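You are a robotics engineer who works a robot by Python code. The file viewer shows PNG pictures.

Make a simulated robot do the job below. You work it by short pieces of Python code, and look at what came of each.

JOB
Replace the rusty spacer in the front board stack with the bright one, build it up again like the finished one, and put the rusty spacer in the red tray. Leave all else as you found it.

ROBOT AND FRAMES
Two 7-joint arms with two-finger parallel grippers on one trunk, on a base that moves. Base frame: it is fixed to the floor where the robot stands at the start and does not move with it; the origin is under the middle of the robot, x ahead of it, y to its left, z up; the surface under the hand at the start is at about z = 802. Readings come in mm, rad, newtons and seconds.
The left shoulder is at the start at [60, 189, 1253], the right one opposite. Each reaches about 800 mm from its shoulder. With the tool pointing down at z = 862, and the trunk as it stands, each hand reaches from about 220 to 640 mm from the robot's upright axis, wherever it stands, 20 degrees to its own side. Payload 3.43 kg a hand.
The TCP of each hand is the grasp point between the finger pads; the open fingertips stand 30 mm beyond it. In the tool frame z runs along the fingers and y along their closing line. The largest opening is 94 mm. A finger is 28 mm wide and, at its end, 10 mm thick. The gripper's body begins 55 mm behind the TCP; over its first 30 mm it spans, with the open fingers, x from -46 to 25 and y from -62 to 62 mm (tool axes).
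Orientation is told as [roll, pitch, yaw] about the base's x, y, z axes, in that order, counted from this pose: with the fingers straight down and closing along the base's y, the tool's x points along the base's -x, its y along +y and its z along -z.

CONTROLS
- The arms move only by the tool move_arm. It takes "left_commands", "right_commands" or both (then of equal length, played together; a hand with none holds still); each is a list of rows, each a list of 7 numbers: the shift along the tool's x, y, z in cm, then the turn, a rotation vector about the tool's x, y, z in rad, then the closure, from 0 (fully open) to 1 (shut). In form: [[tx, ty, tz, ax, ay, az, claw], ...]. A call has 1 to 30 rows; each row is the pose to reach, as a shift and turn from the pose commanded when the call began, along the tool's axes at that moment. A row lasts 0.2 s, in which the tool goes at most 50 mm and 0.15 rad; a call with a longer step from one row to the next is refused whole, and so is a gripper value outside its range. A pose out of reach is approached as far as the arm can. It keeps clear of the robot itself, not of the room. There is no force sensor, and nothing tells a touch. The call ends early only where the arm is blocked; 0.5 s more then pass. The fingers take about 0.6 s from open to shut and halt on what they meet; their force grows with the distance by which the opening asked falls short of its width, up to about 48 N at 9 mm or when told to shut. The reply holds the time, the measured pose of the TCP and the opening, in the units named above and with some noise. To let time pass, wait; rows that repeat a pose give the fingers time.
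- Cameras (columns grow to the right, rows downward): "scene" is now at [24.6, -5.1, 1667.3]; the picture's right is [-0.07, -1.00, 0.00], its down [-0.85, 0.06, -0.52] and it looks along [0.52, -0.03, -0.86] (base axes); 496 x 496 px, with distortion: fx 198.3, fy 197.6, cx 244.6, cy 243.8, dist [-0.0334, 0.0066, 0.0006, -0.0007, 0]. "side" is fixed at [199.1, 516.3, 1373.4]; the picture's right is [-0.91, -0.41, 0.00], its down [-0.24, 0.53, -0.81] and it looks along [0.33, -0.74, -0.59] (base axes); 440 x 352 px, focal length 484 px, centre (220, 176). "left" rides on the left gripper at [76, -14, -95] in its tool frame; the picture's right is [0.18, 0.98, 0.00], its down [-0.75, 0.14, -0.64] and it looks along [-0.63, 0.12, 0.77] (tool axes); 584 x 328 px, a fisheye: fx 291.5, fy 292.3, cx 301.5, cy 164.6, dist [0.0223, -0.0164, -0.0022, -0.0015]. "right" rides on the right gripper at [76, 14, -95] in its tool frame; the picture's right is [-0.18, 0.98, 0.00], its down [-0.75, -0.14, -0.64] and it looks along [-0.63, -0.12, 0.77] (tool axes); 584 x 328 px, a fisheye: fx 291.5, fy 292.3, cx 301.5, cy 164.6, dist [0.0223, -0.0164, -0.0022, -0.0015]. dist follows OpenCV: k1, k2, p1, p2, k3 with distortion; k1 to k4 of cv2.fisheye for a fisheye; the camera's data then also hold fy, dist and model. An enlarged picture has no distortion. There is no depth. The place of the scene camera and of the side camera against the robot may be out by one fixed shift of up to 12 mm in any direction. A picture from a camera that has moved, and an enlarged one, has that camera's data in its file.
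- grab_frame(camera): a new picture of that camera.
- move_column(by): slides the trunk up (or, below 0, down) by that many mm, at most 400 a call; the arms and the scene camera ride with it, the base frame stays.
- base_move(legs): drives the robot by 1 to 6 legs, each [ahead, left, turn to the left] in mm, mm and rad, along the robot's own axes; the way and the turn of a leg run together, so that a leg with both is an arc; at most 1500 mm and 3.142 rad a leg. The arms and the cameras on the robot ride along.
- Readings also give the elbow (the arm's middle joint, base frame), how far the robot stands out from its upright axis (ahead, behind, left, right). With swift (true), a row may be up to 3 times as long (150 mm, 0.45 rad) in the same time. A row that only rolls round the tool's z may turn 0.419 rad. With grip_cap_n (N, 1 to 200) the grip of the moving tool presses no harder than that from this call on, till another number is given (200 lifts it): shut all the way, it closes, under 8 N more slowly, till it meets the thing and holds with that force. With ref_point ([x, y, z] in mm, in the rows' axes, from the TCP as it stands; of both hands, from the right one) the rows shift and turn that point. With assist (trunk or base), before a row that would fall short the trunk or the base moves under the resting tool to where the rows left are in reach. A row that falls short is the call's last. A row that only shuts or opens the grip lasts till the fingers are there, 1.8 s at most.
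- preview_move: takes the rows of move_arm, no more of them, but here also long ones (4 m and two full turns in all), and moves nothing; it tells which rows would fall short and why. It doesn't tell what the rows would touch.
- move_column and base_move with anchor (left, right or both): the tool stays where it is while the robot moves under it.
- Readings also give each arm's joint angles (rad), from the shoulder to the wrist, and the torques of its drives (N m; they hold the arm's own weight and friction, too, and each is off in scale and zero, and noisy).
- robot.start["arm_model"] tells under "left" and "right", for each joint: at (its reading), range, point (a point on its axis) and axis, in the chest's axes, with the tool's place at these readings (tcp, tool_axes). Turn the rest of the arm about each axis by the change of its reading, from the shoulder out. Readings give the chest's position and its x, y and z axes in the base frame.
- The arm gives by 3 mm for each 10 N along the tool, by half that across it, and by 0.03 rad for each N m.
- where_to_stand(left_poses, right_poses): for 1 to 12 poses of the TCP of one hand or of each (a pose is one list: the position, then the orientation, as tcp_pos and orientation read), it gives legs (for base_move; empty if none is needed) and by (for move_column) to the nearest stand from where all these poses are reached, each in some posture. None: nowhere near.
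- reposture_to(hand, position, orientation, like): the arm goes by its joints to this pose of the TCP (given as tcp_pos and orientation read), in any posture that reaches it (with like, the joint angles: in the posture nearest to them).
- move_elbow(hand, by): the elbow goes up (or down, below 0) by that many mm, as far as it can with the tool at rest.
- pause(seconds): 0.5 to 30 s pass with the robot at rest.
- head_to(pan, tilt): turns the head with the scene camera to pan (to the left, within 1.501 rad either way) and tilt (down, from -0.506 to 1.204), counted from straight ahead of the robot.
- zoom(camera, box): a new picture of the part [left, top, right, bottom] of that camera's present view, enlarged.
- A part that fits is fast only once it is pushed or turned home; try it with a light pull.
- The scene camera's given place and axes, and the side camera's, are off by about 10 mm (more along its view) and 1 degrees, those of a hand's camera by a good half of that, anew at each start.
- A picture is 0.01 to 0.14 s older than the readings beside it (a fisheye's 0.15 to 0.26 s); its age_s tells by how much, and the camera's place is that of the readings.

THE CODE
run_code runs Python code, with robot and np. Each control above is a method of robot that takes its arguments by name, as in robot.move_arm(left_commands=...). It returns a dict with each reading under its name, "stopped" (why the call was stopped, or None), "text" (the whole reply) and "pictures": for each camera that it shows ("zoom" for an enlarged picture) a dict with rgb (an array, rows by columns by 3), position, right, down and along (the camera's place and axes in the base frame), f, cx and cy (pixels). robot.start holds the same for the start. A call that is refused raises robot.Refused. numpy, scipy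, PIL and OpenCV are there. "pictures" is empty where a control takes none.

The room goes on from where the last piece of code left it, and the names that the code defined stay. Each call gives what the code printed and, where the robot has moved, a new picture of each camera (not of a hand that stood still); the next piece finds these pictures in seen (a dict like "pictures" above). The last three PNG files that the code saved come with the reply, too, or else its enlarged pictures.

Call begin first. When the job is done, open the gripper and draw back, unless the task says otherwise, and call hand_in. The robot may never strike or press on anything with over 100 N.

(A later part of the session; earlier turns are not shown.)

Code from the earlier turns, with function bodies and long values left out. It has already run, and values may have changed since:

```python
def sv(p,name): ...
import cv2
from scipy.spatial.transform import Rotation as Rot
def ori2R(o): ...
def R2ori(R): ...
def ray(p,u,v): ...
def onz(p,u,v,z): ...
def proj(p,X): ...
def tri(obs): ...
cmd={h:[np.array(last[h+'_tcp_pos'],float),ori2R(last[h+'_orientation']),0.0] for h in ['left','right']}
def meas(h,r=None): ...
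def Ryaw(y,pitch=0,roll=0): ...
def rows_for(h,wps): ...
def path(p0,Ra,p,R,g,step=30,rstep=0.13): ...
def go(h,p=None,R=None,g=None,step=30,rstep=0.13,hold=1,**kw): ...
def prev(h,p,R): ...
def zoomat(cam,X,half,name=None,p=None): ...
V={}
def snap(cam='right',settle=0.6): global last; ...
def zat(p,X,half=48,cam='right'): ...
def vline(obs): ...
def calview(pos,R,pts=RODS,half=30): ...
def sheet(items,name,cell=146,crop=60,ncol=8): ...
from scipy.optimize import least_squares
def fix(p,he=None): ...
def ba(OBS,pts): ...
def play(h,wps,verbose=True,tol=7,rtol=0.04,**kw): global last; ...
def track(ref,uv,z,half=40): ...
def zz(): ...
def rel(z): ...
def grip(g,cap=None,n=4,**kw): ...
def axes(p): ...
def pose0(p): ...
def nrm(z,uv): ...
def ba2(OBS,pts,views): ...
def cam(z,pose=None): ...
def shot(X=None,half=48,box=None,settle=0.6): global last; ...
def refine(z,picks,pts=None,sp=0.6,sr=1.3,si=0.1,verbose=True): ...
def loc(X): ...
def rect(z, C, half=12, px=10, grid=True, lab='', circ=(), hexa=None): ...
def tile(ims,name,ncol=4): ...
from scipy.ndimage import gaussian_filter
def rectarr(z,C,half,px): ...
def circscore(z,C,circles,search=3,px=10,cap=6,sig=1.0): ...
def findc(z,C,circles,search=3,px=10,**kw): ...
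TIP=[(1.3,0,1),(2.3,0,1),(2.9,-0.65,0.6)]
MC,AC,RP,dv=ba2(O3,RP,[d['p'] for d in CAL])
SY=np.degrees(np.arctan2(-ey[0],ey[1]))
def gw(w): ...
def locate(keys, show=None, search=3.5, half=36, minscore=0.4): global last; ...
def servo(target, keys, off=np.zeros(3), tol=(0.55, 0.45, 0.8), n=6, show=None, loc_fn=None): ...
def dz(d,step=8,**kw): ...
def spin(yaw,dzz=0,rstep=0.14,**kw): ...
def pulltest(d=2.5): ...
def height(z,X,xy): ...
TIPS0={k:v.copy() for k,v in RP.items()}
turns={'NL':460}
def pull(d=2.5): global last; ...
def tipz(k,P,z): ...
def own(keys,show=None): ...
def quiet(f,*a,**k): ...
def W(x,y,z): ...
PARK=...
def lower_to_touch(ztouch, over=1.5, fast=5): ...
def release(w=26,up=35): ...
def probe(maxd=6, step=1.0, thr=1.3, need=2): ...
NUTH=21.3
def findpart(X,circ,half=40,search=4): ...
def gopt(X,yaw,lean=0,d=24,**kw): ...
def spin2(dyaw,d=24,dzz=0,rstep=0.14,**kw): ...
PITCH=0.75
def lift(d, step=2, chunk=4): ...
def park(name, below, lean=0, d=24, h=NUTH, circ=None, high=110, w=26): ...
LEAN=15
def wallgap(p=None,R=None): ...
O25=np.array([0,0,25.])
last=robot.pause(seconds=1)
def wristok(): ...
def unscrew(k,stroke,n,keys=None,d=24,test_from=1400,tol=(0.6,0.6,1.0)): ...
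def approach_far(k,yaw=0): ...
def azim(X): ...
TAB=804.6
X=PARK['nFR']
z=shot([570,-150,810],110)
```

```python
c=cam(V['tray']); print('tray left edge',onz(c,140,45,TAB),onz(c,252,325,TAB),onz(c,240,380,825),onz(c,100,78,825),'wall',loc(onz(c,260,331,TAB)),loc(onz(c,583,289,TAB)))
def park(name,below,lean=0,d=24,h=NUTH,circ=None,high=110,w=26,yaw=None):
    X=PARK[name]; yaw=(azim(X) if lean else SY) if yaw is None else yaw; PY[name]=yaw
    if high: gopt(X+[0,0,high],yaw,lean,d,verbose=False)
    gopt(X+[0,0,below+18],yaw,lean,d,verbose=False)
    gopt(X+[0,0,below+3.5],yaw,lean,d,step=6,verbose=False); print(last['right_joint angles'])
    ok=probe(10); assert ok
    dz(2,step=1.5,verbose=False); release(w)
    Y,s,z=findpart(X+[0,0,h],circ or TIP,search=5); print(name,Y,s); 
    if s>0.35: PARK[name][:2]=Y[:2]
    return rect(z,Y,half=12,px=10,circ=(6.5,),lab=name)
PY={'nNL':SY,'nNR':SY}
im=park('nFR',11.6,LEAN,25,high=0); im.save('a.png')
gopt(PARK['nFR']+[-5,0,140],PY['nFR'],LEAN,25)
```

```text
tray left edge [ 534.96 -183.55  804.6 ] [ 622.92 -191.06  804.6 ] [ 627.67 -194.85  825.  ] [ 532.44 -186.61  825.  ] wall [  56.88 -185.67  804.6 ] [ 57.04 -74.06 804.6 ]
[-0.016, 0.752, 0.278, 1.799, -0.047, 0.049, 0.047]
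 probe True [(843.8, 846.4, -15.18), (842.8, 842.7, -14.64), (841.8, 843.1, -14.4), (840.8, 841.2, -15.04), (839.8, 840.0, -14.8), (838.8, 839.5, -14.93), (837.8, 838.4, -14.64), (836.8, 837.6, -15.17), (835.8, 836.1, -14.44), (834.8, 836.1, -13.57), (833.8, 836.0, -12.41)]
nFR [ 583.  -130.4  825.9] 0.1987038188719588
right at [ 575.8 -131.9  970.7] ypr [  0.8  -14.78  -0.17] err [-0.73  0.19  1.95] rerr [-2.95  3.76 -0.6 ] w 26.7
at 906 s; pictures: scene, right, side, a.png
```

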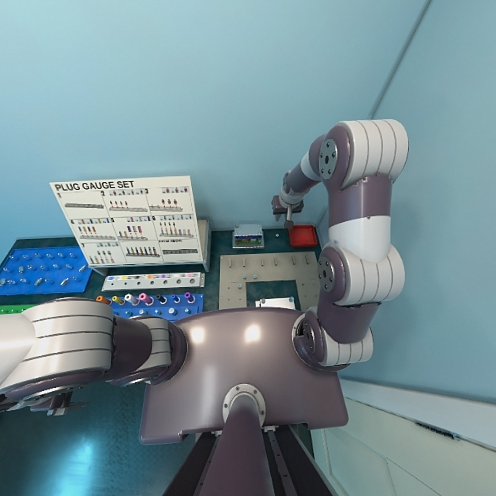

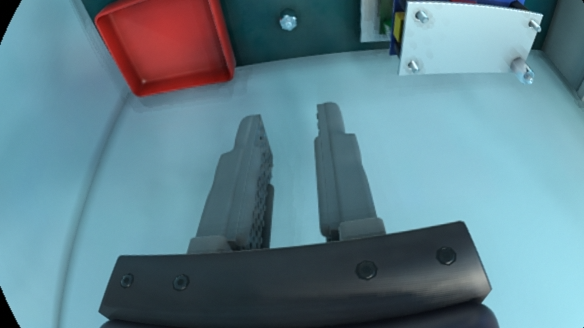

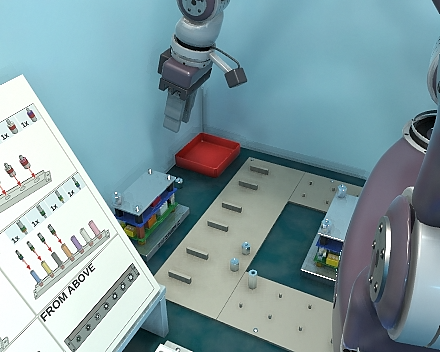

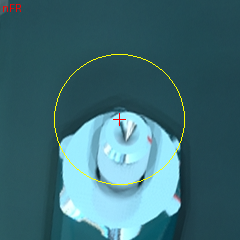

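```python
TAB=802.0
PARK['nFR']=np.array([586,-132,TAB]); PARK['nFL']=np.array([549,-132,TAB])
Y,s,z=findpart(PARK['nFR']+[0,0,NUTH],TIP,search=5); print(Y,s); PARK['nFR'][:2]=Y[:2]
turns['FL']=0
grip(gw(24),n=3,verbose=False)
gopt(RP['FL']+[-15,0,45],SY,LEAN,25); print(last['right_joint angles'])
approach_far('FL')
P,e=servo(RP['FL']-[0,0,9.5],['FL'],off=O25)
grip(1.0,cap=30,n=6); spin2(30,25,0.3); turns['FL']+=30; print(last['right_gripper_width'],last['right_joint angles'],last['right_joint torques'])
sv(zoomat('side',[590,43,940],60),'b.png')
dz(-0.3,verbose=False,hold=0); grip(gw(24),n=3,verbose=False); spin2(-60,25); print(last['right_joint angles'])
sv(zoomat('side',[560,63,980],90),'c.png')
```

```text
[ 583.85 -132.78  823.3 ] 0.5623478110405256
PROBLEM None [-1.54  6.87  1.59] [-0. -0. -0.]
t: 909.7
left_tcp_pos: [99.6, 479.9, 917.2]
left_orientation: [0.002, 0.002, 1.569]
left_gripper_width: 94.1
left_joint angles: [1.775, 0.103, 0.609, 2.19, -0.005, 0.237, -0.202]
left_joint torques: [-0.14, -5.91, -8.64, -2.08, 0.16, 0.04, -0.03]
left_elbow: [120.9, 381.2, 1377.6]
right_tcp_pos: [573.2, 50.5, 977.0]
right_orientation: [-0.002, -0.262, -0.035]
right_gripper_width: 24.2
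right_joint angles: [-0.471, 0.545, 0.169, 1.712, -0.265, 0.499, 0.726]
right_joint torques: [-1.34, -13.7, -8.05, -4.39, -0.27, -0.23, 0.01]
right_elbow: [336.9, -42.0, 1358.7]
right joints allow a turn about the tool's z of: [2.269, -3.665]
trunk travel left (down, up): [-695.0, 295.0]
robot x, y, heading: [91.3, 49.9, -0.001]
stands out: [514.0, 257.0, 475.0, 276.0]
chest position: [88.2, 52.3, 1122.1]
chest axes: [[1.0, -0.0008, -0.0005], [0.0008, 1.0, -0.0013], [0.0005, 0.0013, 1.0]]
head pan, tilt: [-0.066, 1.025]
Traceback (most recent call last):
  File "code63", line 7, in <module>
    gopt(RP['FL']+[-15,0,45],SY,LEAN,25); print(last['right_joint angles'])
    ~~~~^^^^^^^^^^^^^^^^^^^^^^^^^^^^^^^^
  File "code50", line 3, in gopt
    R=Ryaw(yaw,-lean); return go('right',np.array(X,float)-R@[0,0,d],R,**kw)
                              ~~^^^^^^^^^^^^^^^^^^^^^^^^^^^^^^^^^^^^^^^^^^^^
  File "code5", line 35, in go
    return play(h,w,**kw)
  File "code21", line 15, in play
    raise RuntimeError('stopped')
RuntimeError: stopped
at 910 s; pictures: scene, right, side, 1168_zoom.png
```

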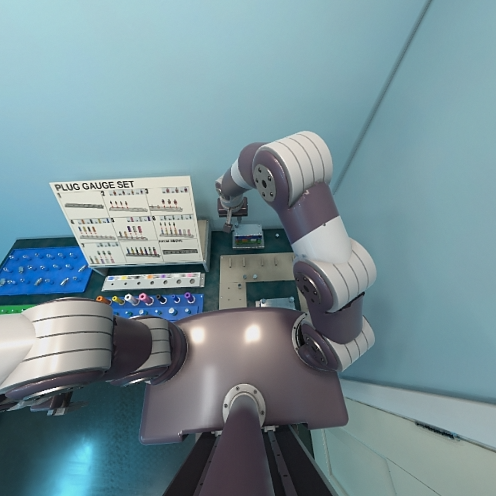

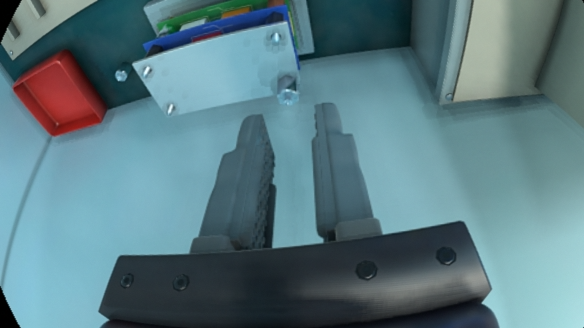

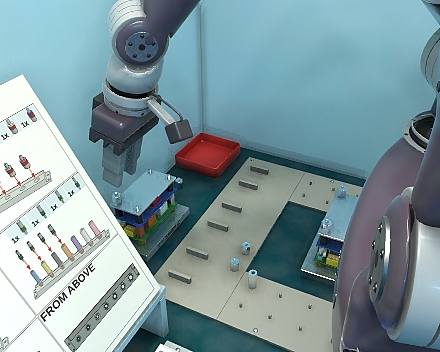

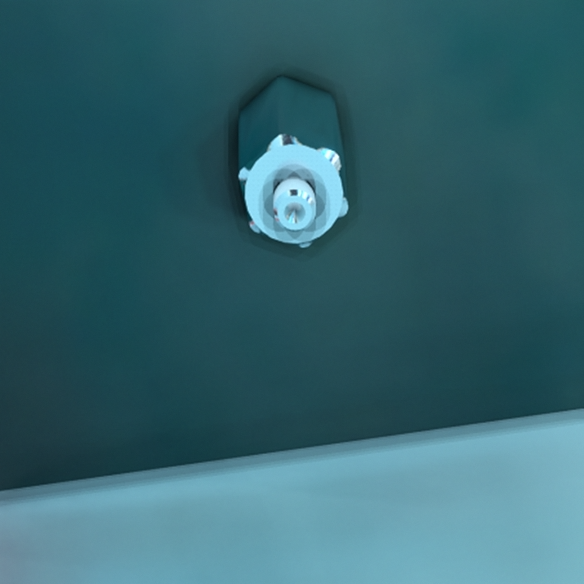

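```python
last=robot.pause(seconds=1); print(meas('right')[0]-cmd['right'][0])
go('right',hold=4)
dz(-5,step=2,hold=3)
```

```text
[-1.64  6.57  1.49]
right at [573.1  50.2 976.9] ypr [ -2.01 -15.01  -0.11] err [-1.64  6.57  1.49] rerr [-1.94 -0.13 -1.46] w 24.2
right at [572.7  46.  971.2] ypr [ -2.01 -15.01  -0.11] err [-2.04  2.37  0.79] rerr [-1.94 -0.13 -1.46] w 24.2
at 913 s; pictures: scene, right, side
```

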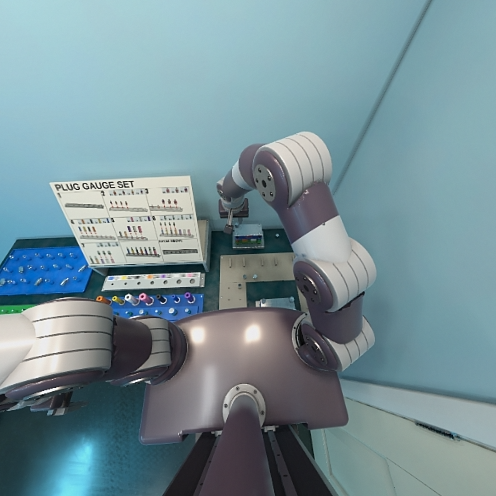

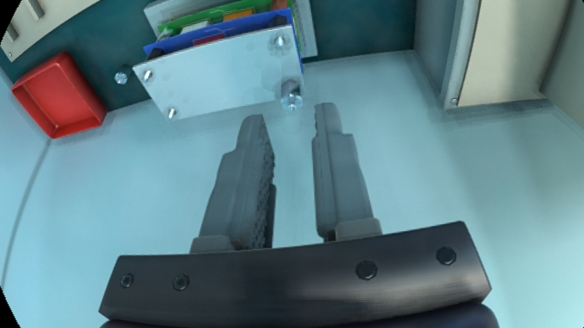

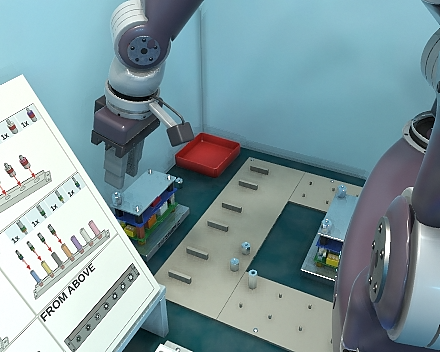

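```python
def path(p0,Ra,p,R,g,step=30,rstep=0.13):
    rv=Rot.from_matrix(R@Ra.T).as_rotvec(); L=np.linalg.norm(p-p0)
    n=max(1,int(np.ceil(max(L/step,np.linalg.norm(rv)/rstep))))
    s=[k/n for k in range(1,n+1)]
    if L/n>9:
        s=s[:-1]+[1-f/n for f in (0.45,0.2,0.07,0)]
        if n>1: s=[0.35/n]+s
    return [(p0+(p-p0)*t,Rot.from_rotvec(rv*t).as_matrix()@Ra,g) for t in s]
approach_far('FL')
P,e=servo(RP['FL']-[0,0,9.5],['FL'],off=O25)
grip(1.0,cap=30,n=6); spin2(30,25,0.3); turns['FL']+=30; print(last['right_gripper_width'],last['right_joint angles'],last['right_joint torques'])
sv(zoomat('side',[590,43,940],60),'b.png')
dz(-0.3,verbose=False,hold=0); grip(gw(24),n=3,verbose=False); spin2(-60,25); print(last['right_joint angles'])
sv(zoomat('side',[560,63,980],90),'c.png')
```

```text
right at [586.6  44.7 949.8] ypr [ -2.01 -15.01  -0.11] err [-1.14  1.07  1.39] rerr [-1.94 -0.13 -1.46] w 24.2
Traceback (most recent call last):
  File "code65", line 10, in <module>
    approach_far('FL')
    ~~~~~~~~~~~~^^^^^^
  File "code60", line 18, in approach_far
    P,e=quiet(servo,RP[k]+[0,0,14],[k],off=O25,tol=(1,1,1.2),n=3); print(e)
        ~~~~~^^^^^^^^^^^^^^^^^^^^^^^^^^^^^^^^^^^^^^^^^^^^^^^^^^^^
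  File "code43", line 8, in quiet
    with contextlib.redirect_stdout(io.StringIO()): return f(*a,**k)
                                                           ~^^^^^^^^
  File "code36", line 8, in servo
    assert np.linalg.norm(e)<7,e
           ^^^^^^^^^^^^^^^^^^^
AssertionError: [ 3.93 -2.36 -5.56]
at 915 s; pictures: scene, right, side, 1178_zoom.png
```

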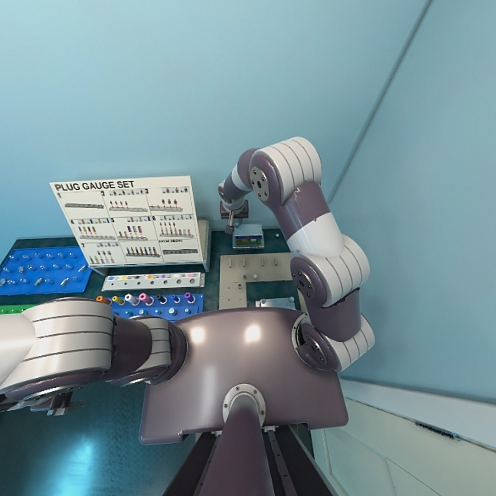

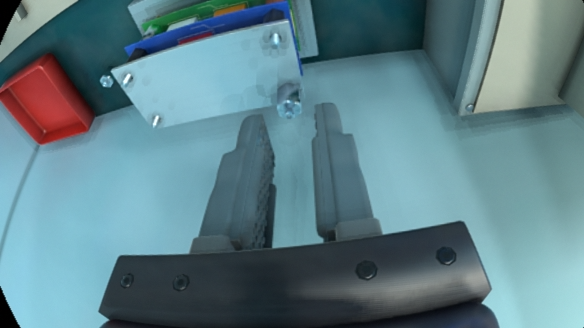

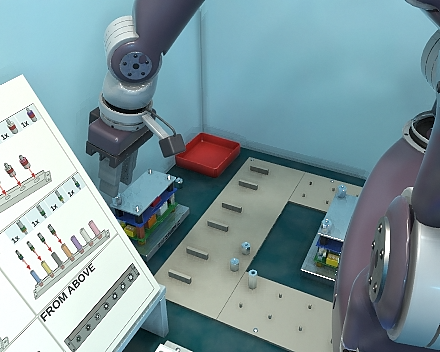

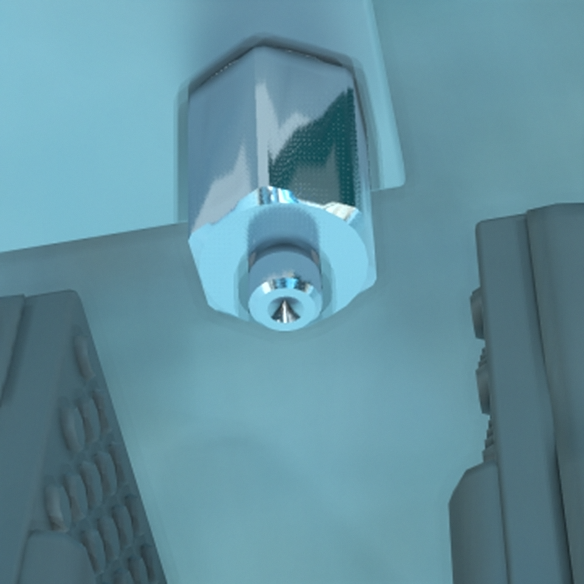

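```python
def approach_far(k,yaw=0):
    gopt(RP[k]+[0,0,15],SY+yaw,LEAN,25,step=12)
    P,e=quiet(servo,RP[k]+[0,0,14],[k],off=O25,tol=(1,1,1.2),n=3); print(e)
    dz(-23.2,step=6)
approach_far('FL')
P,e=servo(RP['FL']-[0,0,9.5],['FL'],off=O25)
grip(1.0,cap=30,n=6); spin2(30,25,0.3); turns['FL']+=30; print(last['right_gripper_width'],last['right_joint angles'],last['right_joint torques'])
sv(zoomat('side',[590,43,940],60),'b.png')
dz(-0.3,verbose=False,hold=0); grip(gw(24),n=3,verbose=False); spin2(-60,25); print(last['right_joint angles'])
sv(zoomat('side',[560,63,980],90),'c.png')
```

```text
right at [589.1  44.6 946.5] ypr [ -2.01 -14.95  -0.11] err [-0.64  0.97  1.09] rerr [-1.9   0.87 -1.45] w 24.2
[ 0.63 -0.48 -0.69]
right at [590.7  42.4 920. ] ypr [ -2.01 -15.01  -0.11] err [-0.03  0.86 -0.82] rerr [-1.94 -0.13 -1.46] w 24.2
 locate [590.01  43.44 920.35] ypr [ -1.99 -14.98  -0.1 ] dev [-0.01  1.   -0.27] [('FL', np.float64(0.67))] res 0.016
servo err [-0.26  0.23  0.56] after 0
right at [589.6  42.4 921. ] ypr [ -2.01 -15.01  -0.11] err [-1.13  0.86  0.18] rerr [-1.94 -0.13 -1.46] w 12.3
12.3 [-0.367, 0.67, 0.197, 1.679, 0.106, 0.337, -0.213] [-1.61, -13.92, -6.3, -2.64, -0.31, -0.1, -0.01]
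[-0.49, 0.705, 0.237, 1.525, -0.421, 0.583, 1.389]
at 926 s; pictures: scene, right, side, b.png, c.png
```

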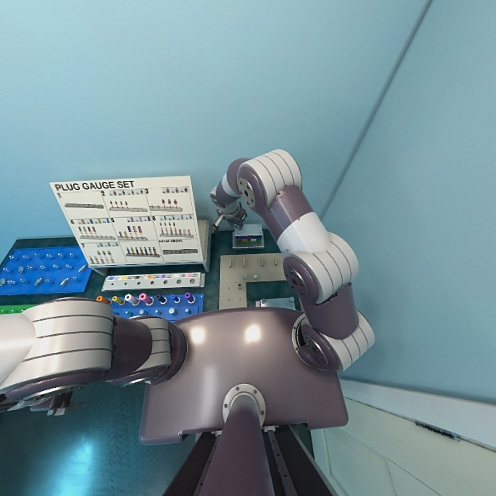

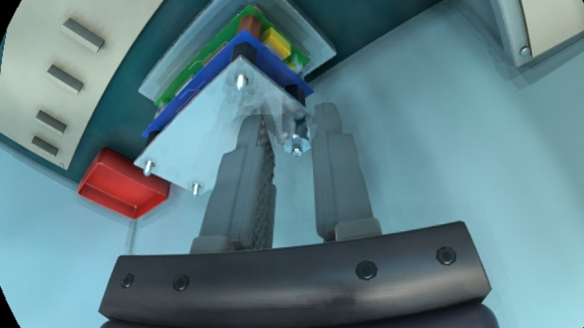

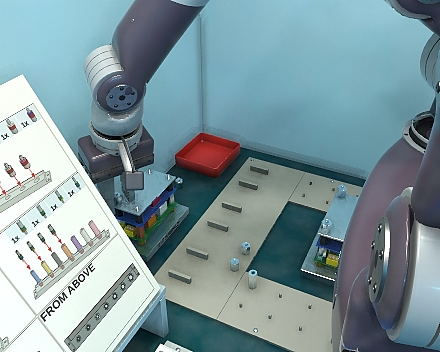

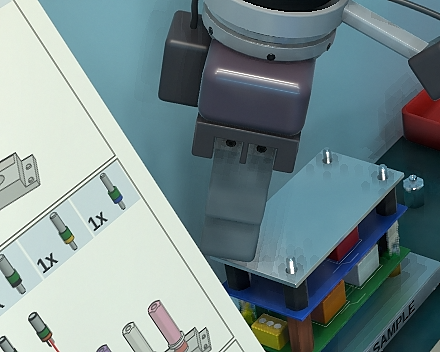

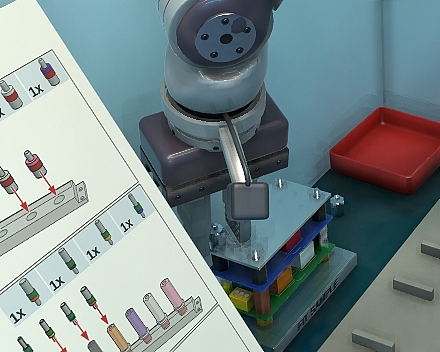

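```python
print(unscrew('FL',60,13,d=25,test_from=1460,tol=(0.7,0.7,1.0)))
```

```text
90 [ 0.01 -0.59  0.41] 12.2 12.2 [591.4, 40.6, 921.6] [0.108, 0.339]
150 [ 0.4  -0.11 -0.05] 12.6 12.6 [589.7, 39.9, 920.7] [0.103, 0.342]
210 [ 0.31  0.43 -0.64] 12.5 12.5 [590.7, 41.3, 921.6] [0.101, 0.346]
270 [-0.11  0.16 -0.22] 12.3 12.3 [591.0, 41.7, 922.3] [0.101, 0.354]
330 [ 0.13  0.18 -0.54] 12.4 12.4 [590.9, 41.2, 922.2] [0.099, 0.346]
390 [0.38 0.55 0.23] 12.4 12.4 [591.2, 42.0, 920.3] [0.099, 0.339]
450 [-0.11  0.13 -0.18] 12.4 12.4 [591.5, 42.0, 921.5] [0.113, 0.346]
510 [ 0.69 -0.59 -0.35] 12.4 12.4 [591.0, 41.2, 921.8] [0.112, 0.344]
570 [-0.59 -0.45  0.09] 12.1 12.1 [591.5, 42.2, 921.3] [0.112, 0.354]
630 [0.67 0.18 0.19] 12.5 12.5 [591.8, 42.1, 921.2] [0.103, 0.356]
690 [-0.01  0.11 -0.27] 12.5 12.5 [589.7, 41.4, 921.6] [0.108, 0.349]
750 [ 0.18 -0.21  0.01] 12.4 12.4 [590.9, 43.4, 922.5] [0.113, 0.344]
810 [-0.47  0.1  -0.33] 12.4 12.4 [591.9, 42.9, 923.3] [0.101, 0.346]
False
at 1044 s; pictures: scene, right, side, 1310_zoom.png, 1317_zoom.png, 1320_zoom.png
```

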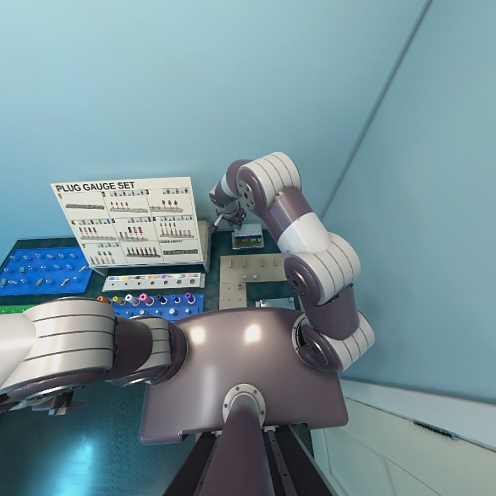

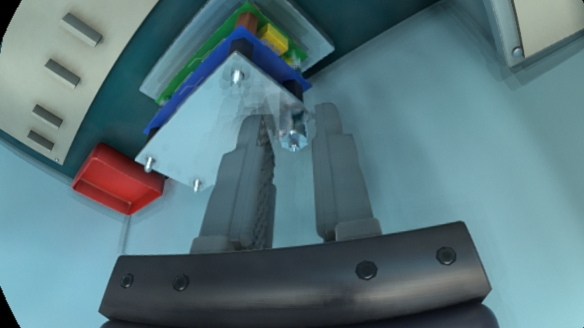

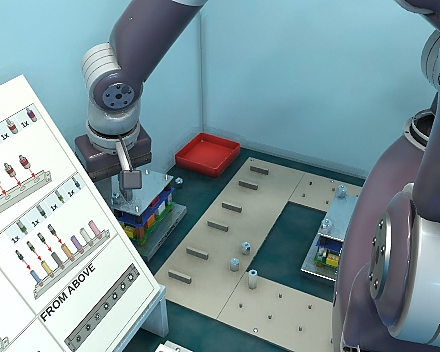

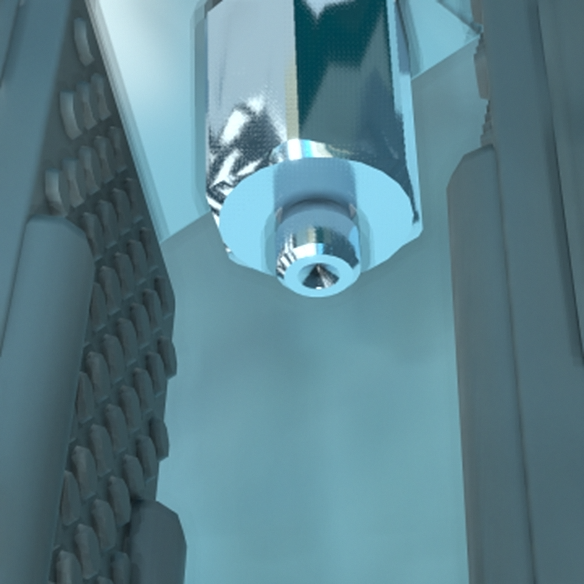

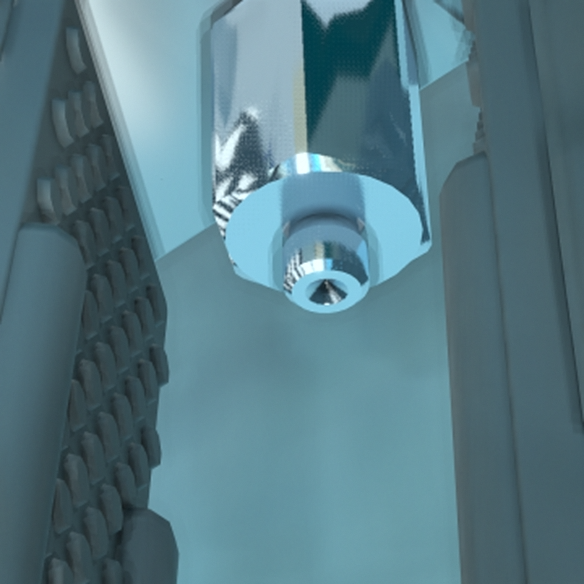

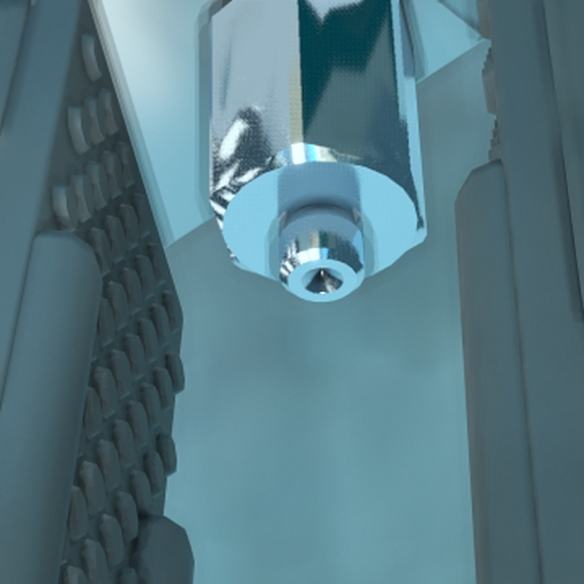

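```python
wristok(); assert last['right_gripper_width']>20
freeFL=unscrew('FL',60,14,d=25,test_from=1460,tol=(0.7,0.7,1.0)); print(freeFL)
```

```text
870 [ 0.21 -0.5  -0.79] 12.5 12.5 [591.9, 43.5, 923.2] [0.094, 0.344]
930 [0.66 0.19 0.37] 12.0 12.0 [590.9, 43.0, 923.1] [0.091, 0.349]
990 [ 0.37 -0.45 -0.29] 12.4 12.4 [589.7, 43.4, 923.1] [0.093, 0.351]
1050 [ 0.17 -0.1   0.81] 12.5 12.5 [592.1, 43.3, 921.8] [0.101, 0.349]
1110 [ 0.81 -0.56 -0.6 ] 12.1 12.1 [591.5, 42.2, 922.8] [0.106, 0.346]
1170 [ 0.7  -0.49 -0.03] 12.1 12.1 [590.1, 42.1, 923.0] [0.096, 0.358]
1230 [ 0.37 -0.13 -0.25] 12.4 12.4 [592.1, 44.3, 922.3] [0.105, 0.349]
1290 [-0.45 -0.36 -0.67] 12.5 12.5 [591.8, 44.0, 924.1] [0.098, 0.347]
1350 [ 0.52  0.   -0.56] 12.3 12.3 [593.0, 44.2, 922.8] [0.098, 0.347]
1410 [ 0.43  0.15 -0.06] 12.3 12.3 [591.5, 43.1, 923.8] [0.11, 0.351]
1470 [ 0.59  0.03 -0.47] 12.5 12.5 [590.8, 44.2, 923.3] [0.096, 0.346]
  pull 923.3 923.3 [-1.69 -2.22 -2.02] free? False
1530 [-0.44  0.2   0.52] 12.5 12.5 [591.5, 42.7, 924.8] [0.103, 0.356]
  pull 924.8 926.1 [-0.13  0.48  0.29] free? True
True
at 1156 s; pictures: scene, right, side, 1438_zoom.png, 1441_zoom.png, 1444_zoom.png
```

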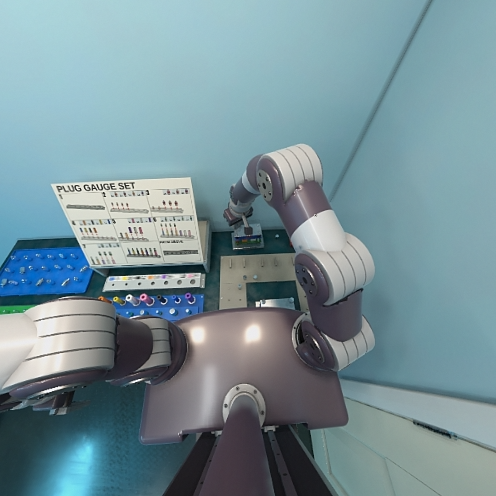

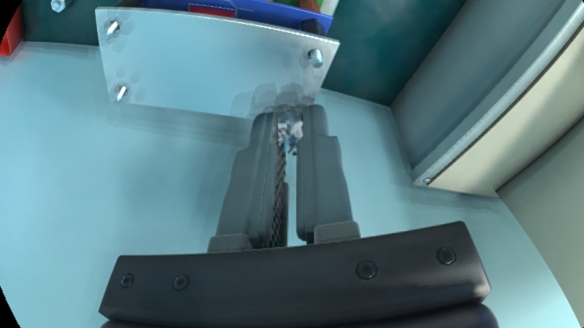

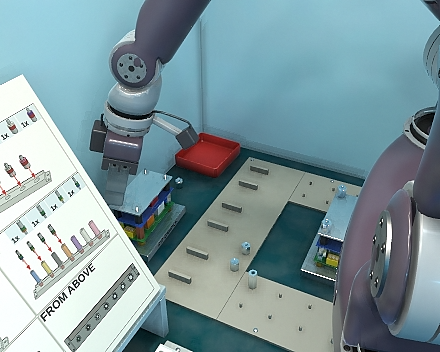

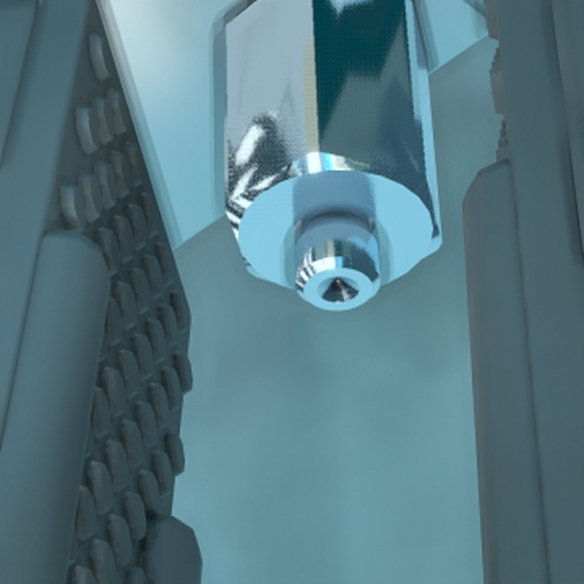

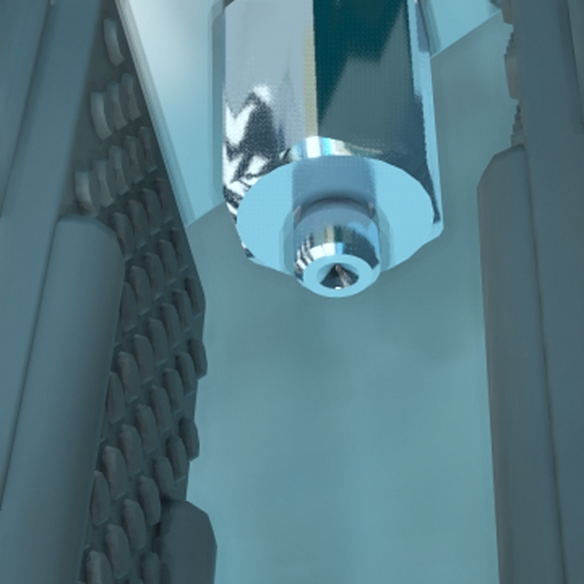

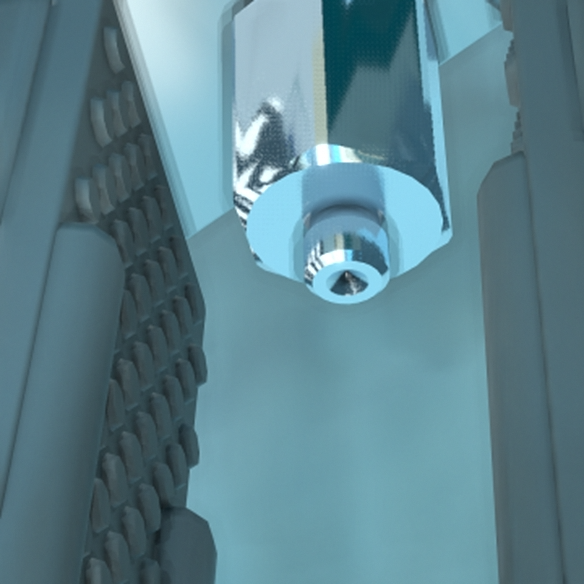

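```python
lift(12); dz(25,step=10)
gopt([560,-40,945],azim([560,-40]),LEAN,25); print(last['right_joint angles'])
PARK['nFL']=np.array([547,-133,TAB])
im=park('nFL',11.0,LEAN,25,high=140); print(last['right_joint angles'])
gopt(PARK['nFL']+[0,0,140],PY['nFL'],LEAN,25); print(last['right_joint angles'])
go('right',[560,0,975],Ryaw(SY),g=gw(70))
z=shot([576,0,890],85); sv(z,'b.png'); im.save('a.png'); V['studs']=z
```

```text
right at [589.8  42.5 965.1] ypr [ 27.9  -14.95   0.06] err [-4.96  1.15  2.89] rerr [ 0.48  1.16 -2.28] w 12.5
right at [549.7 -40.6 970.6] ypr [ 13.06 -15.07   0.11] err [-4.    0.89  1.45] rerr [ 2.15 -0.73 -3.34] w 12.5
[-0.241, 0.332, 0.389, 1.847, -0.003, 0.311, 0.014]
[-0.019, 0.6, 0.565, 1.782, 0.051, -0.068, -0.044]
 probe True [(840.6, 840.9, -13.66), (839.6, 839.0, -13.02), (838.6, 838.8, -13.42), (837.6, 839.1, -13.5), (836.6, 837.7, -13.36), (835.6, 836.1, -13.53), (834.6, 834.8, -13.53), (833.6, 836.2, -13.69), (832.6, 835.9, -12.17), (831.6, 835.9, -11.41), (830.6, 835.9, -10.43)]
nFL [ 542.  -132.4  823.3] 0.2606949434309082
[-0.016, 0.559, 0.478, 1.868, 0.141, -0.023, -0.138]
right at [ 537.9 -131.9  966.8] ypr [  0.69 -14.84  -0.17] err [-2.63  1.18  0.65] rerr [-2.93  2.76 -1.08] w 26.4
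[-0.016, 0.293, 0.421, 1.925, -0.01, 0.243, 0.014]
right at [556.2   0.9 974. ] ypr [-1.83 -0.11 -0.23] err [-3.8  0.9 -1. ] rerr [-4.06 -1.87  2.06] w 70.0
at 1183 s; pictures: scene, right, side, b.png, a.png
```

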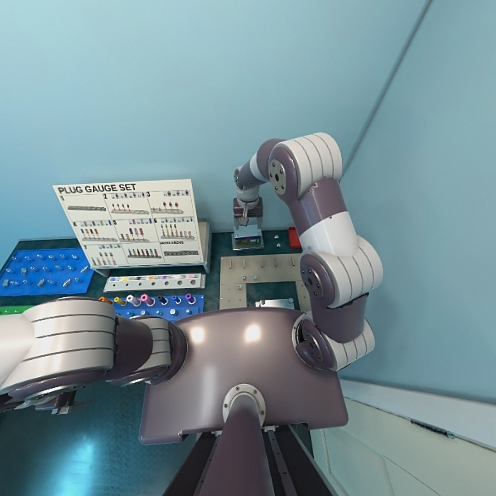

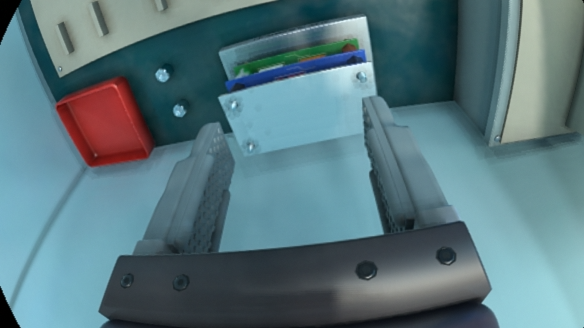

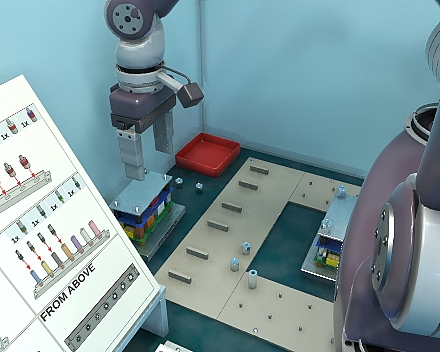

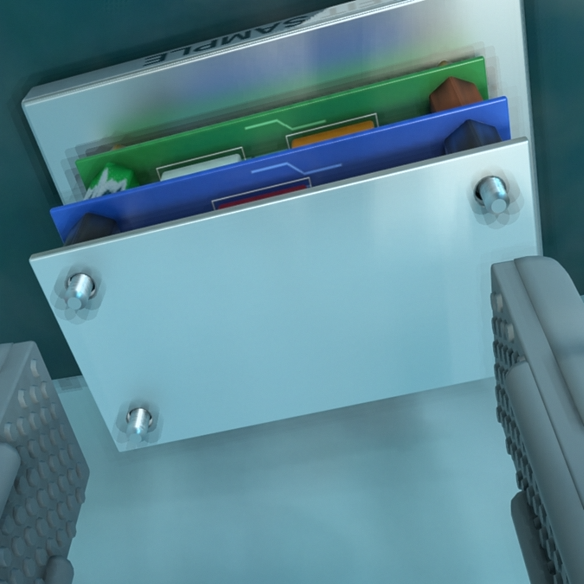

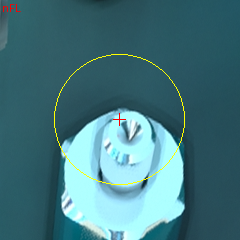

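```python
cmd['right'][0]=cmd['right'][0]+[-3.5,0.8,0]
Y,s,z=findpart(np.array([541,-133,TAB+NUTH]),TIP,search=5); print(Y,s); PARK['nFL'][:2]=Y[:2]
c=cam(V['studs']); G0={'NR':onz(c,75,303,895),'NL':onz(c,498,206,895),'FR':onz(c,136,432,895)}; G0['FL']=G0['NL']+G0['FR']-G0['NR']; print(G0)
STUD=[(1.75,0,1)]
SV=[]
for pos,y in [([555,0,990],0),([560,-30,985],60),([560,20,985],-40),([520,0,975],0)]:
    go('right',pos,Ryaw(y),g=0,verbose=False); last=robot.pause(seconds=0.6)
    SV.append({k:shot(X,36,settle=0) for k,X in G0.items()})
tile([rect(d[k],G0[k],half=8,px=15,lab=f'{i}{k}') for i,d in enumerate(SV) for k in G0],'a.png')
```

```text
[ 542.08 -130.54  823.3 ] 0.47787839360202
{'NR': array([560.51, -45.48, 895.  ]), 'NL': array([558.03,  45.53, 895.  ]), 'FR': array([596.56, -43.88, 895.  ]), 'FL': array([594.09,  47.14, 895.  ])}
at 1195 s; pictures: scene, right, side, a.png
```

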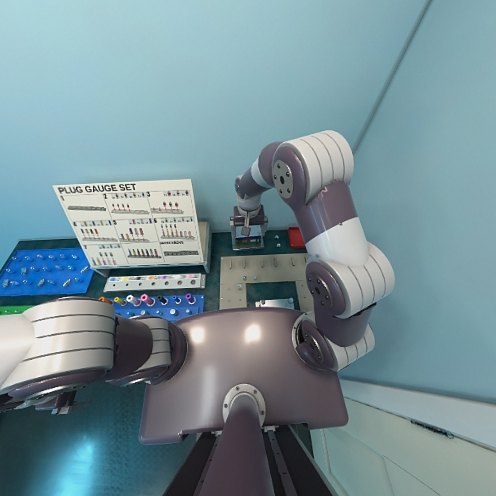

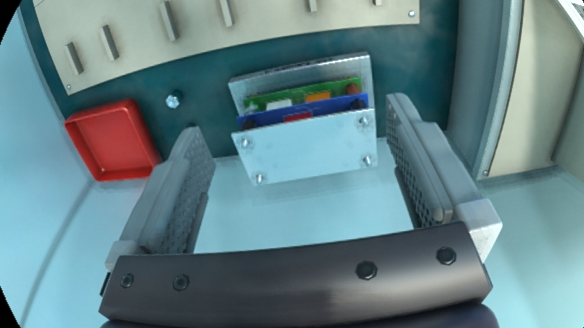

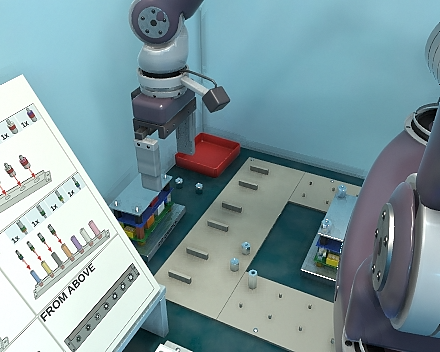

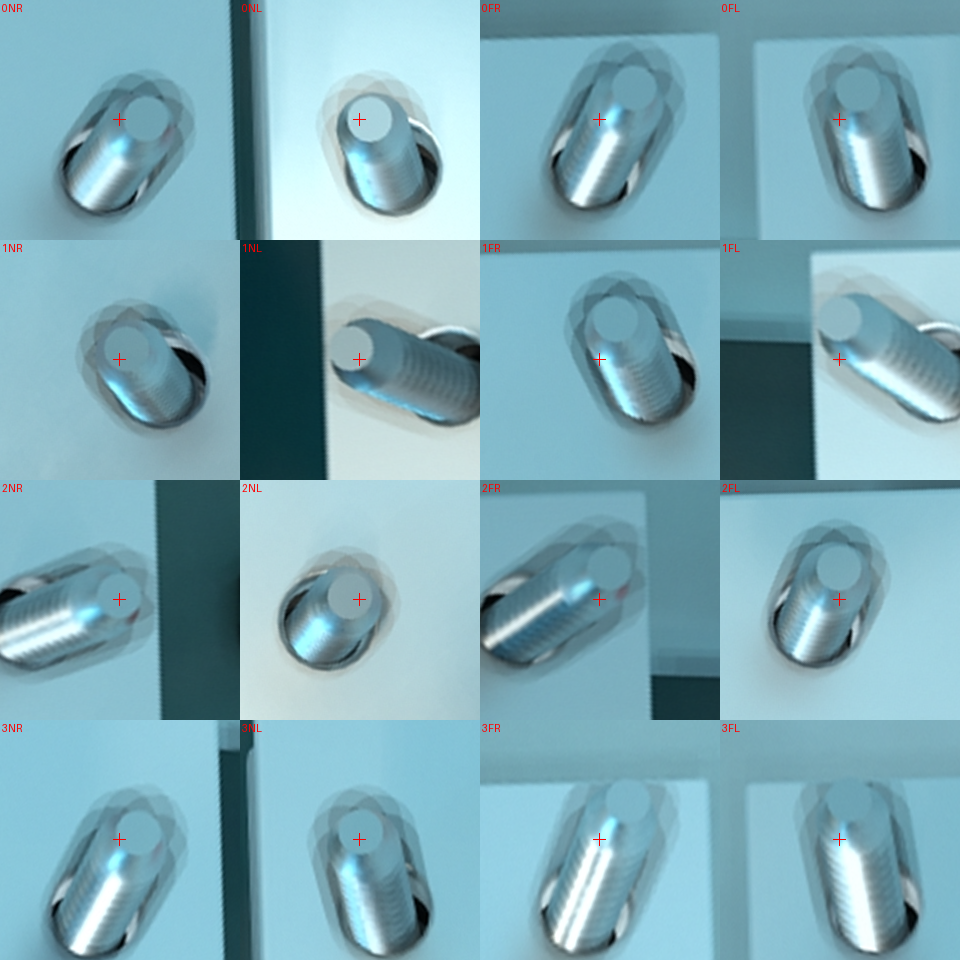

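```python
pk=[(147,118),(370,119),(633,88),(857,89),(127,349),(351,348),(615,319),(840,318),(120,596),(351,595),(609,567),(839,567),(140,833),(361,833),(628,801),(850,801)]
LOC={'NR':(-19,-46),'NL':(-19,46),'FL':(19,46),'FR':(19,-46)}
SO=[];n=0
for i,d in enumerate(SV):
    for k in G0:
        a,b=pk[n];n+=1; X=G0[k]+np.array([-(b%240-119.5)/15,-(a%240-119.5)/15,0])
        Y,s=findc(d[k],G0[k],[(1.5,0,1)],search=4,cap=1.2,sig=0.8)
        print(i,k,(Y-X)[:2],round(s,2),end=' | ')
        SO.append((i,k,nrm(d[k],proj(cam(d[k]),X)[0])))
    print()
def studs(c):
    R=Rot.from_euler('z',c[3],degrees=True).as_matrix(); return {k:R@np.array([*v,0.])+c[:3] for k,v in LOC.items()}
def fitstack(SO,views,c0,zprior=None):
    P0=[pose0(v) for v in views]
    def res(x):
        S_=studs(x[:4]); dv=x[4:].reshape(-1,6); r=[]
        for i,k,n in SO:
            R=Rot.from_rotvec(dv[i,3:]/1000).as_matrix()@P0[i][1]; c=AC.T@(R.T@(S_[k]-P0[i][0]-dv[i,:3])-MC); r+=list((c[:2]/c[2]-n)*c[2]/0.08)
        return np.r_[r,(dv[:,:3]/0.55).ravel(),(dv[:,3:]/1.3).ravel(),0 if zprior is None else (x[2]-zprior)/0.05]
    s=least_squares(res,np.r_[c0,np.zeros(6*len(views))]); print('stack',s.x[:4],'rms',(np.sqrt((s.fun[:2*len(SO)]**2).mean())*.08).round(3)); return s.x[:4]
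ST=fitstack(SO,[d['NL'] for d in SV],[578,0,895,2]); SP_=studs(ST); print(SP_)
```

```text
0 NR [0.   0.09] 0.95 | 0 NL [0.02 0.04] 0.99 | 0 FR [ 0.08 -0.07] 0.9 | 0 FL [ 0.06 -0.04] 0.92 | 
1 NR [0.05 0.1 ] 0.83 | 1 NL [ 0.01 -0.02] 0.87 | 1 FR [ 0.06 -0.  ] 0.93 | 1 FL [0.03 0.05] 0.84 | 
2 NR [0.06 0.07] 0.84 | 2 NL [-0.02  0.06] 0.95 | 2 FR [-0.02  0.  ] 0.83 | 2 FL [-0.01 -0.  ] 0.97 | 
3 NR [0.08 0.12] 0.92 | 3 NL [0.16 0.02] 0.9 | 3 FR [0.05 0.02] 0.83 | 3 FL [0.16 0.08] 0.66 | 
stack [578.54   0.06 895.14   1.56] rms 0.033
{'NR': array([560.8 , -46.44, 895.14]), 'NL': array([558.3 ,  45.52, 895.14]), 'FL': array([596.28,  46.55, 895.14]), 'FR': array([598.78, -45.41, 895.14])}
at 1195 s; pictures: none, as the robot has not moved
```

```python
ZS=895.14; ST[2]=ZS
def SW(x,y,z): return Rot.from_euler('z',ST[3],degrees=True).as_matrix()@np.array([x,y,z],float)+[ST[0],ST[1],0]
def fstud(z,X,search=4): return findc(z,X,[(1.5,0,1)],search=search,cap=1.2,sig=0.8)
def look(keys,show=None,search=4,minscore=0.6,nuts={}):
    # hand pose and stack pose from stud tips (or nut tips: nuts={key:tip height})
    global last,ST
    last=robot.pause(seconds=0.6); obs=[];ims=[]; S_=studs(ST)
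    for k in keys:
        X0=S_[k].copy(); X0[2]=nuts.get(k,ZS)
        z=shot(X0,36,settle=0)
        X,s=findc(z,X0,TIP,search=search) if k in nuts else fstud(z,X0,search)
        ok=s>(0.42 if k in nuts else minscore)
        if show: ims.append(rect(z,X,half=8,px=15,circ=(2.3 if k in nuts else 1.5,),lab=f'{k} {s:.2f} {ok}'))
        if ok: obs.append((k,nrm(z,proj(cam(z),X)[0]),s,X0[2]))
    if show: tile(ims,show)
    assert obs,'nothing seen'
    p0,R0_=pose0(z)
    def res(x):
        d=x[:6]; S_=studs(ST+[x[6],x[7],0,x[8]]); R=Rot.from_rotvec(d[3:]/1000).as_matrix()@R0_; r=[]
        for k,n,s,zz_ in obs:
            c=AC.T@(R.T@(np.r_[S_[k][:2],zz_]-p0-d[:3])-MC); r+=list((c[:2]/c[2]-n)*c[2]/0.08)
        return np.r_[r,d[:3]/0.6,d[3:]/1.3,x[6:8]/1.0,x[8]/0.7]
    s=least_squares(res,np.zeros(9)); x=s.x; rmax=np.abs(s.fun[:2*len(obs)]).max()*.08
    assert rmax<0.5,('bad fit',rmax,[(o[0],o[2]) for o in obs])
    ST=ST+[x[6],x[7],0,x[8]]
    pose=(p0+x[:3],Rot.from_rotvec(x[3:6]/1000).as_matrix()@R0_)
    print(' look',pose[0],'yaw %.2f'%np.degrees(R2ori(pose[1])[2]),'ST',ST,[(o[0],round(float(o[2]),2)) for o in obs],'res %.2f'%rmax)
    return pose
def servoS(L,keys,off,tol=(0.55,0.55,0.8),n=6,show=None,dyaw=None,**kw):
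    # bring tool point off to the stack point L (stack frame); dyaw: wanted tool yaw against the stack
    for it in range(n+1):
        P=look(keys,show,**kw); e=SW(*L)-(P[0]+P[1]@off)
        ey=0 if dyaw is None else ST[3]+dyaw-np.degrees(R2ori(P[1])[2])
        if (np.all(np.abs(e)<tol) and abs(ey)<0.35) or it==n: break
        assert np.linalg.norm(e)<8 and abs(ey)<6,(e,ey)
        p,R,_=cmd['right']; R2=Rot.from_euler('z',ey if abs(ey)>0.25 else 0,degrees=True).as_matrix()@R
        go('right',p+R@off-R2@off+e*(1.0 if it==0 else 0.8),R2,verbose=False,hold=2,step=4)
    print('servo err',e,'yaw %.2f'%ey,'after',it); return P,e
O22=np.array([0,0,22.])
grip(gw(68),n=3,verbose=False)
gopt([560,0,945],ST[3]+90,0,22)
gopt(SW(-3,0,915),ST[3]+90,0,22,step=8)
P,e=servoS((0,0,912),['NR','FR'],O22,tol=(0.8,1,1.2),show='a.png',dyaw=90)
sv(zoomat('side',[590,0,960],70),'b.png')
```

```text
right at [561.1   1.3 967.7] ypr [91.9   0.23  0.  ] err [1.1 1.3 0.7] rerr [-4.   -0.12  6.04] w 68.2
right at [577.6  -0.4 939.1] ypr [91.67  0.17  0.11] err [ 2.06 -0.37  2.1 ] rerr [-3.06  1.91  2.04] w 68.2
Traceback (most recent call last):
  File "code72", line 44, in <module>
    P,e=servoS((0,0,912),['NR','FR'],O22,tol=(0.8,1,1.2),show='a.png',dyaw=90)
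        ~~~~~~^^^^^^^^^^^^^^^^^^^^^^^^^^^^^^^^^^^^^^^^^^^^^^^^^^^^^^^^^^^^^^^^
  File "code72", line 33, in servoS
    P=look(keys,show,**kw); e=SW(*L)-(P[0]+P[1]@off)
  File "code72", line 25, in look
    assert rmax<0.5,('bad fit',rmax,[(o[0],o[2]) for o in obs])
           ^^^^^^^^
AssertionError: ('bad fit', np.float64(0.5033849441163364), [('NR', np.float64(0.9819492294885634)), ('FR', np.float64(0.6983436375613633))])
at 1202 s; pictures: scene, right, side, a.png
```

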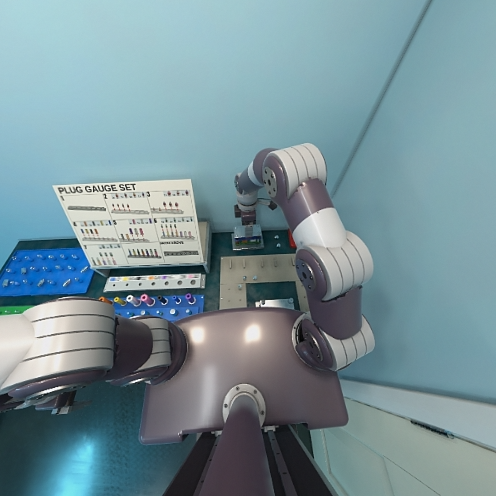

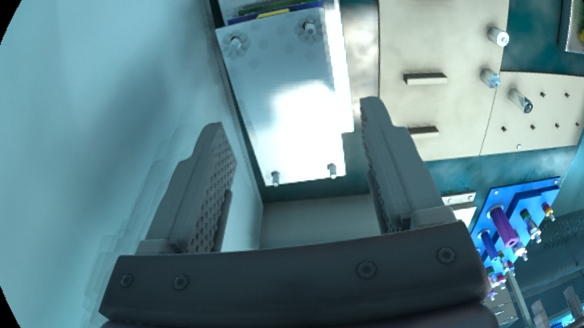

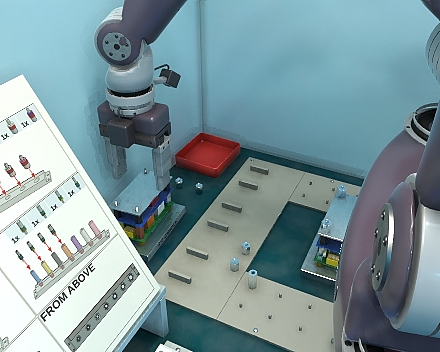

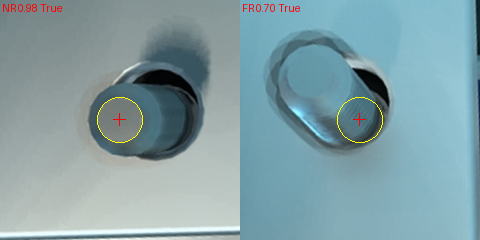

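```python
def fstud(z,X,search=4,px=10):
    S=circscore(z,X,[(1.5,0,1)],search,px,cap=1.0,sig=0.8); half=search+2
    a=gaussian_filter(rectarr(z,X,half,px),(1.3,1.3,0)); gi,gj=np.gradient(a,axis=(0,1)); g=np.sqrt(gi**2+gj**2).mean(-1)
    yy,xx=np.mgrid[-10:11,-10:11]; K=(xx**2+yy**2<=100).astype(np.float32); K/=K.sum()
    U=cv2.filter2D(np.tanh(g/1.2).astype(np.float32),-1,K); m=int(2*px); ns=int(search*px)
    U=U[m:m+2*ns+1,m:m+2*ns+1]; S=gaussian_filter(S-0.7*U,0.7)
    i,j=np.unravel_index(S.argmax(),S.shape); s=S[i,j]; di=dj=0
    if 0<i<2*ns and 0<j<2*ns:
        di=(S[i+1,j]-S[i-1,j])/(2*(2*s-S[i+1,j]-S[i-1,j])); dj=(S[i,j+1]-S[i,j-1])/(2*(2*s-S[i,j+1]-S[i,j-1]))
    return np.array([X[0]-(i+di-ns)/px,X[1]-(j+dj-ns)/px,X[2]]),s
print([round(float(fstud(d[k],G0[k])[1]),2) for d in SV for k in G0])
print(max(np.linalg.norm(fstud(d[k],G0[k])[0]-findc(d[k],G0[k],[(1.5,0,1)],search=4,cap=1.2,sig=0.8)[0]) for d in SV for k in G0))
ALL=['NR','FR','NL','FL']
P=look(ALL,'a.png',search=3,minscore=0.42)
```

```text
[0.87, 0.9, 0.82, 0.84, 0.71, 0.74, 0.83, 0.74, 0.74, 0.84, 0.73, 0.79, 0.82, 0.8, 0.73, 0.6]
0.057867376704433135
 look [576.69   0.03 938.6 ] yaw 91.67 ST [578.98  -0.07 895.14   1.51] [('NR', 0.68), ('FR', 0.5), ('NL', 0.8), ('FL', 0.87)] res 0.04
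at 1202 s; pictures: scene, side, a.png
```

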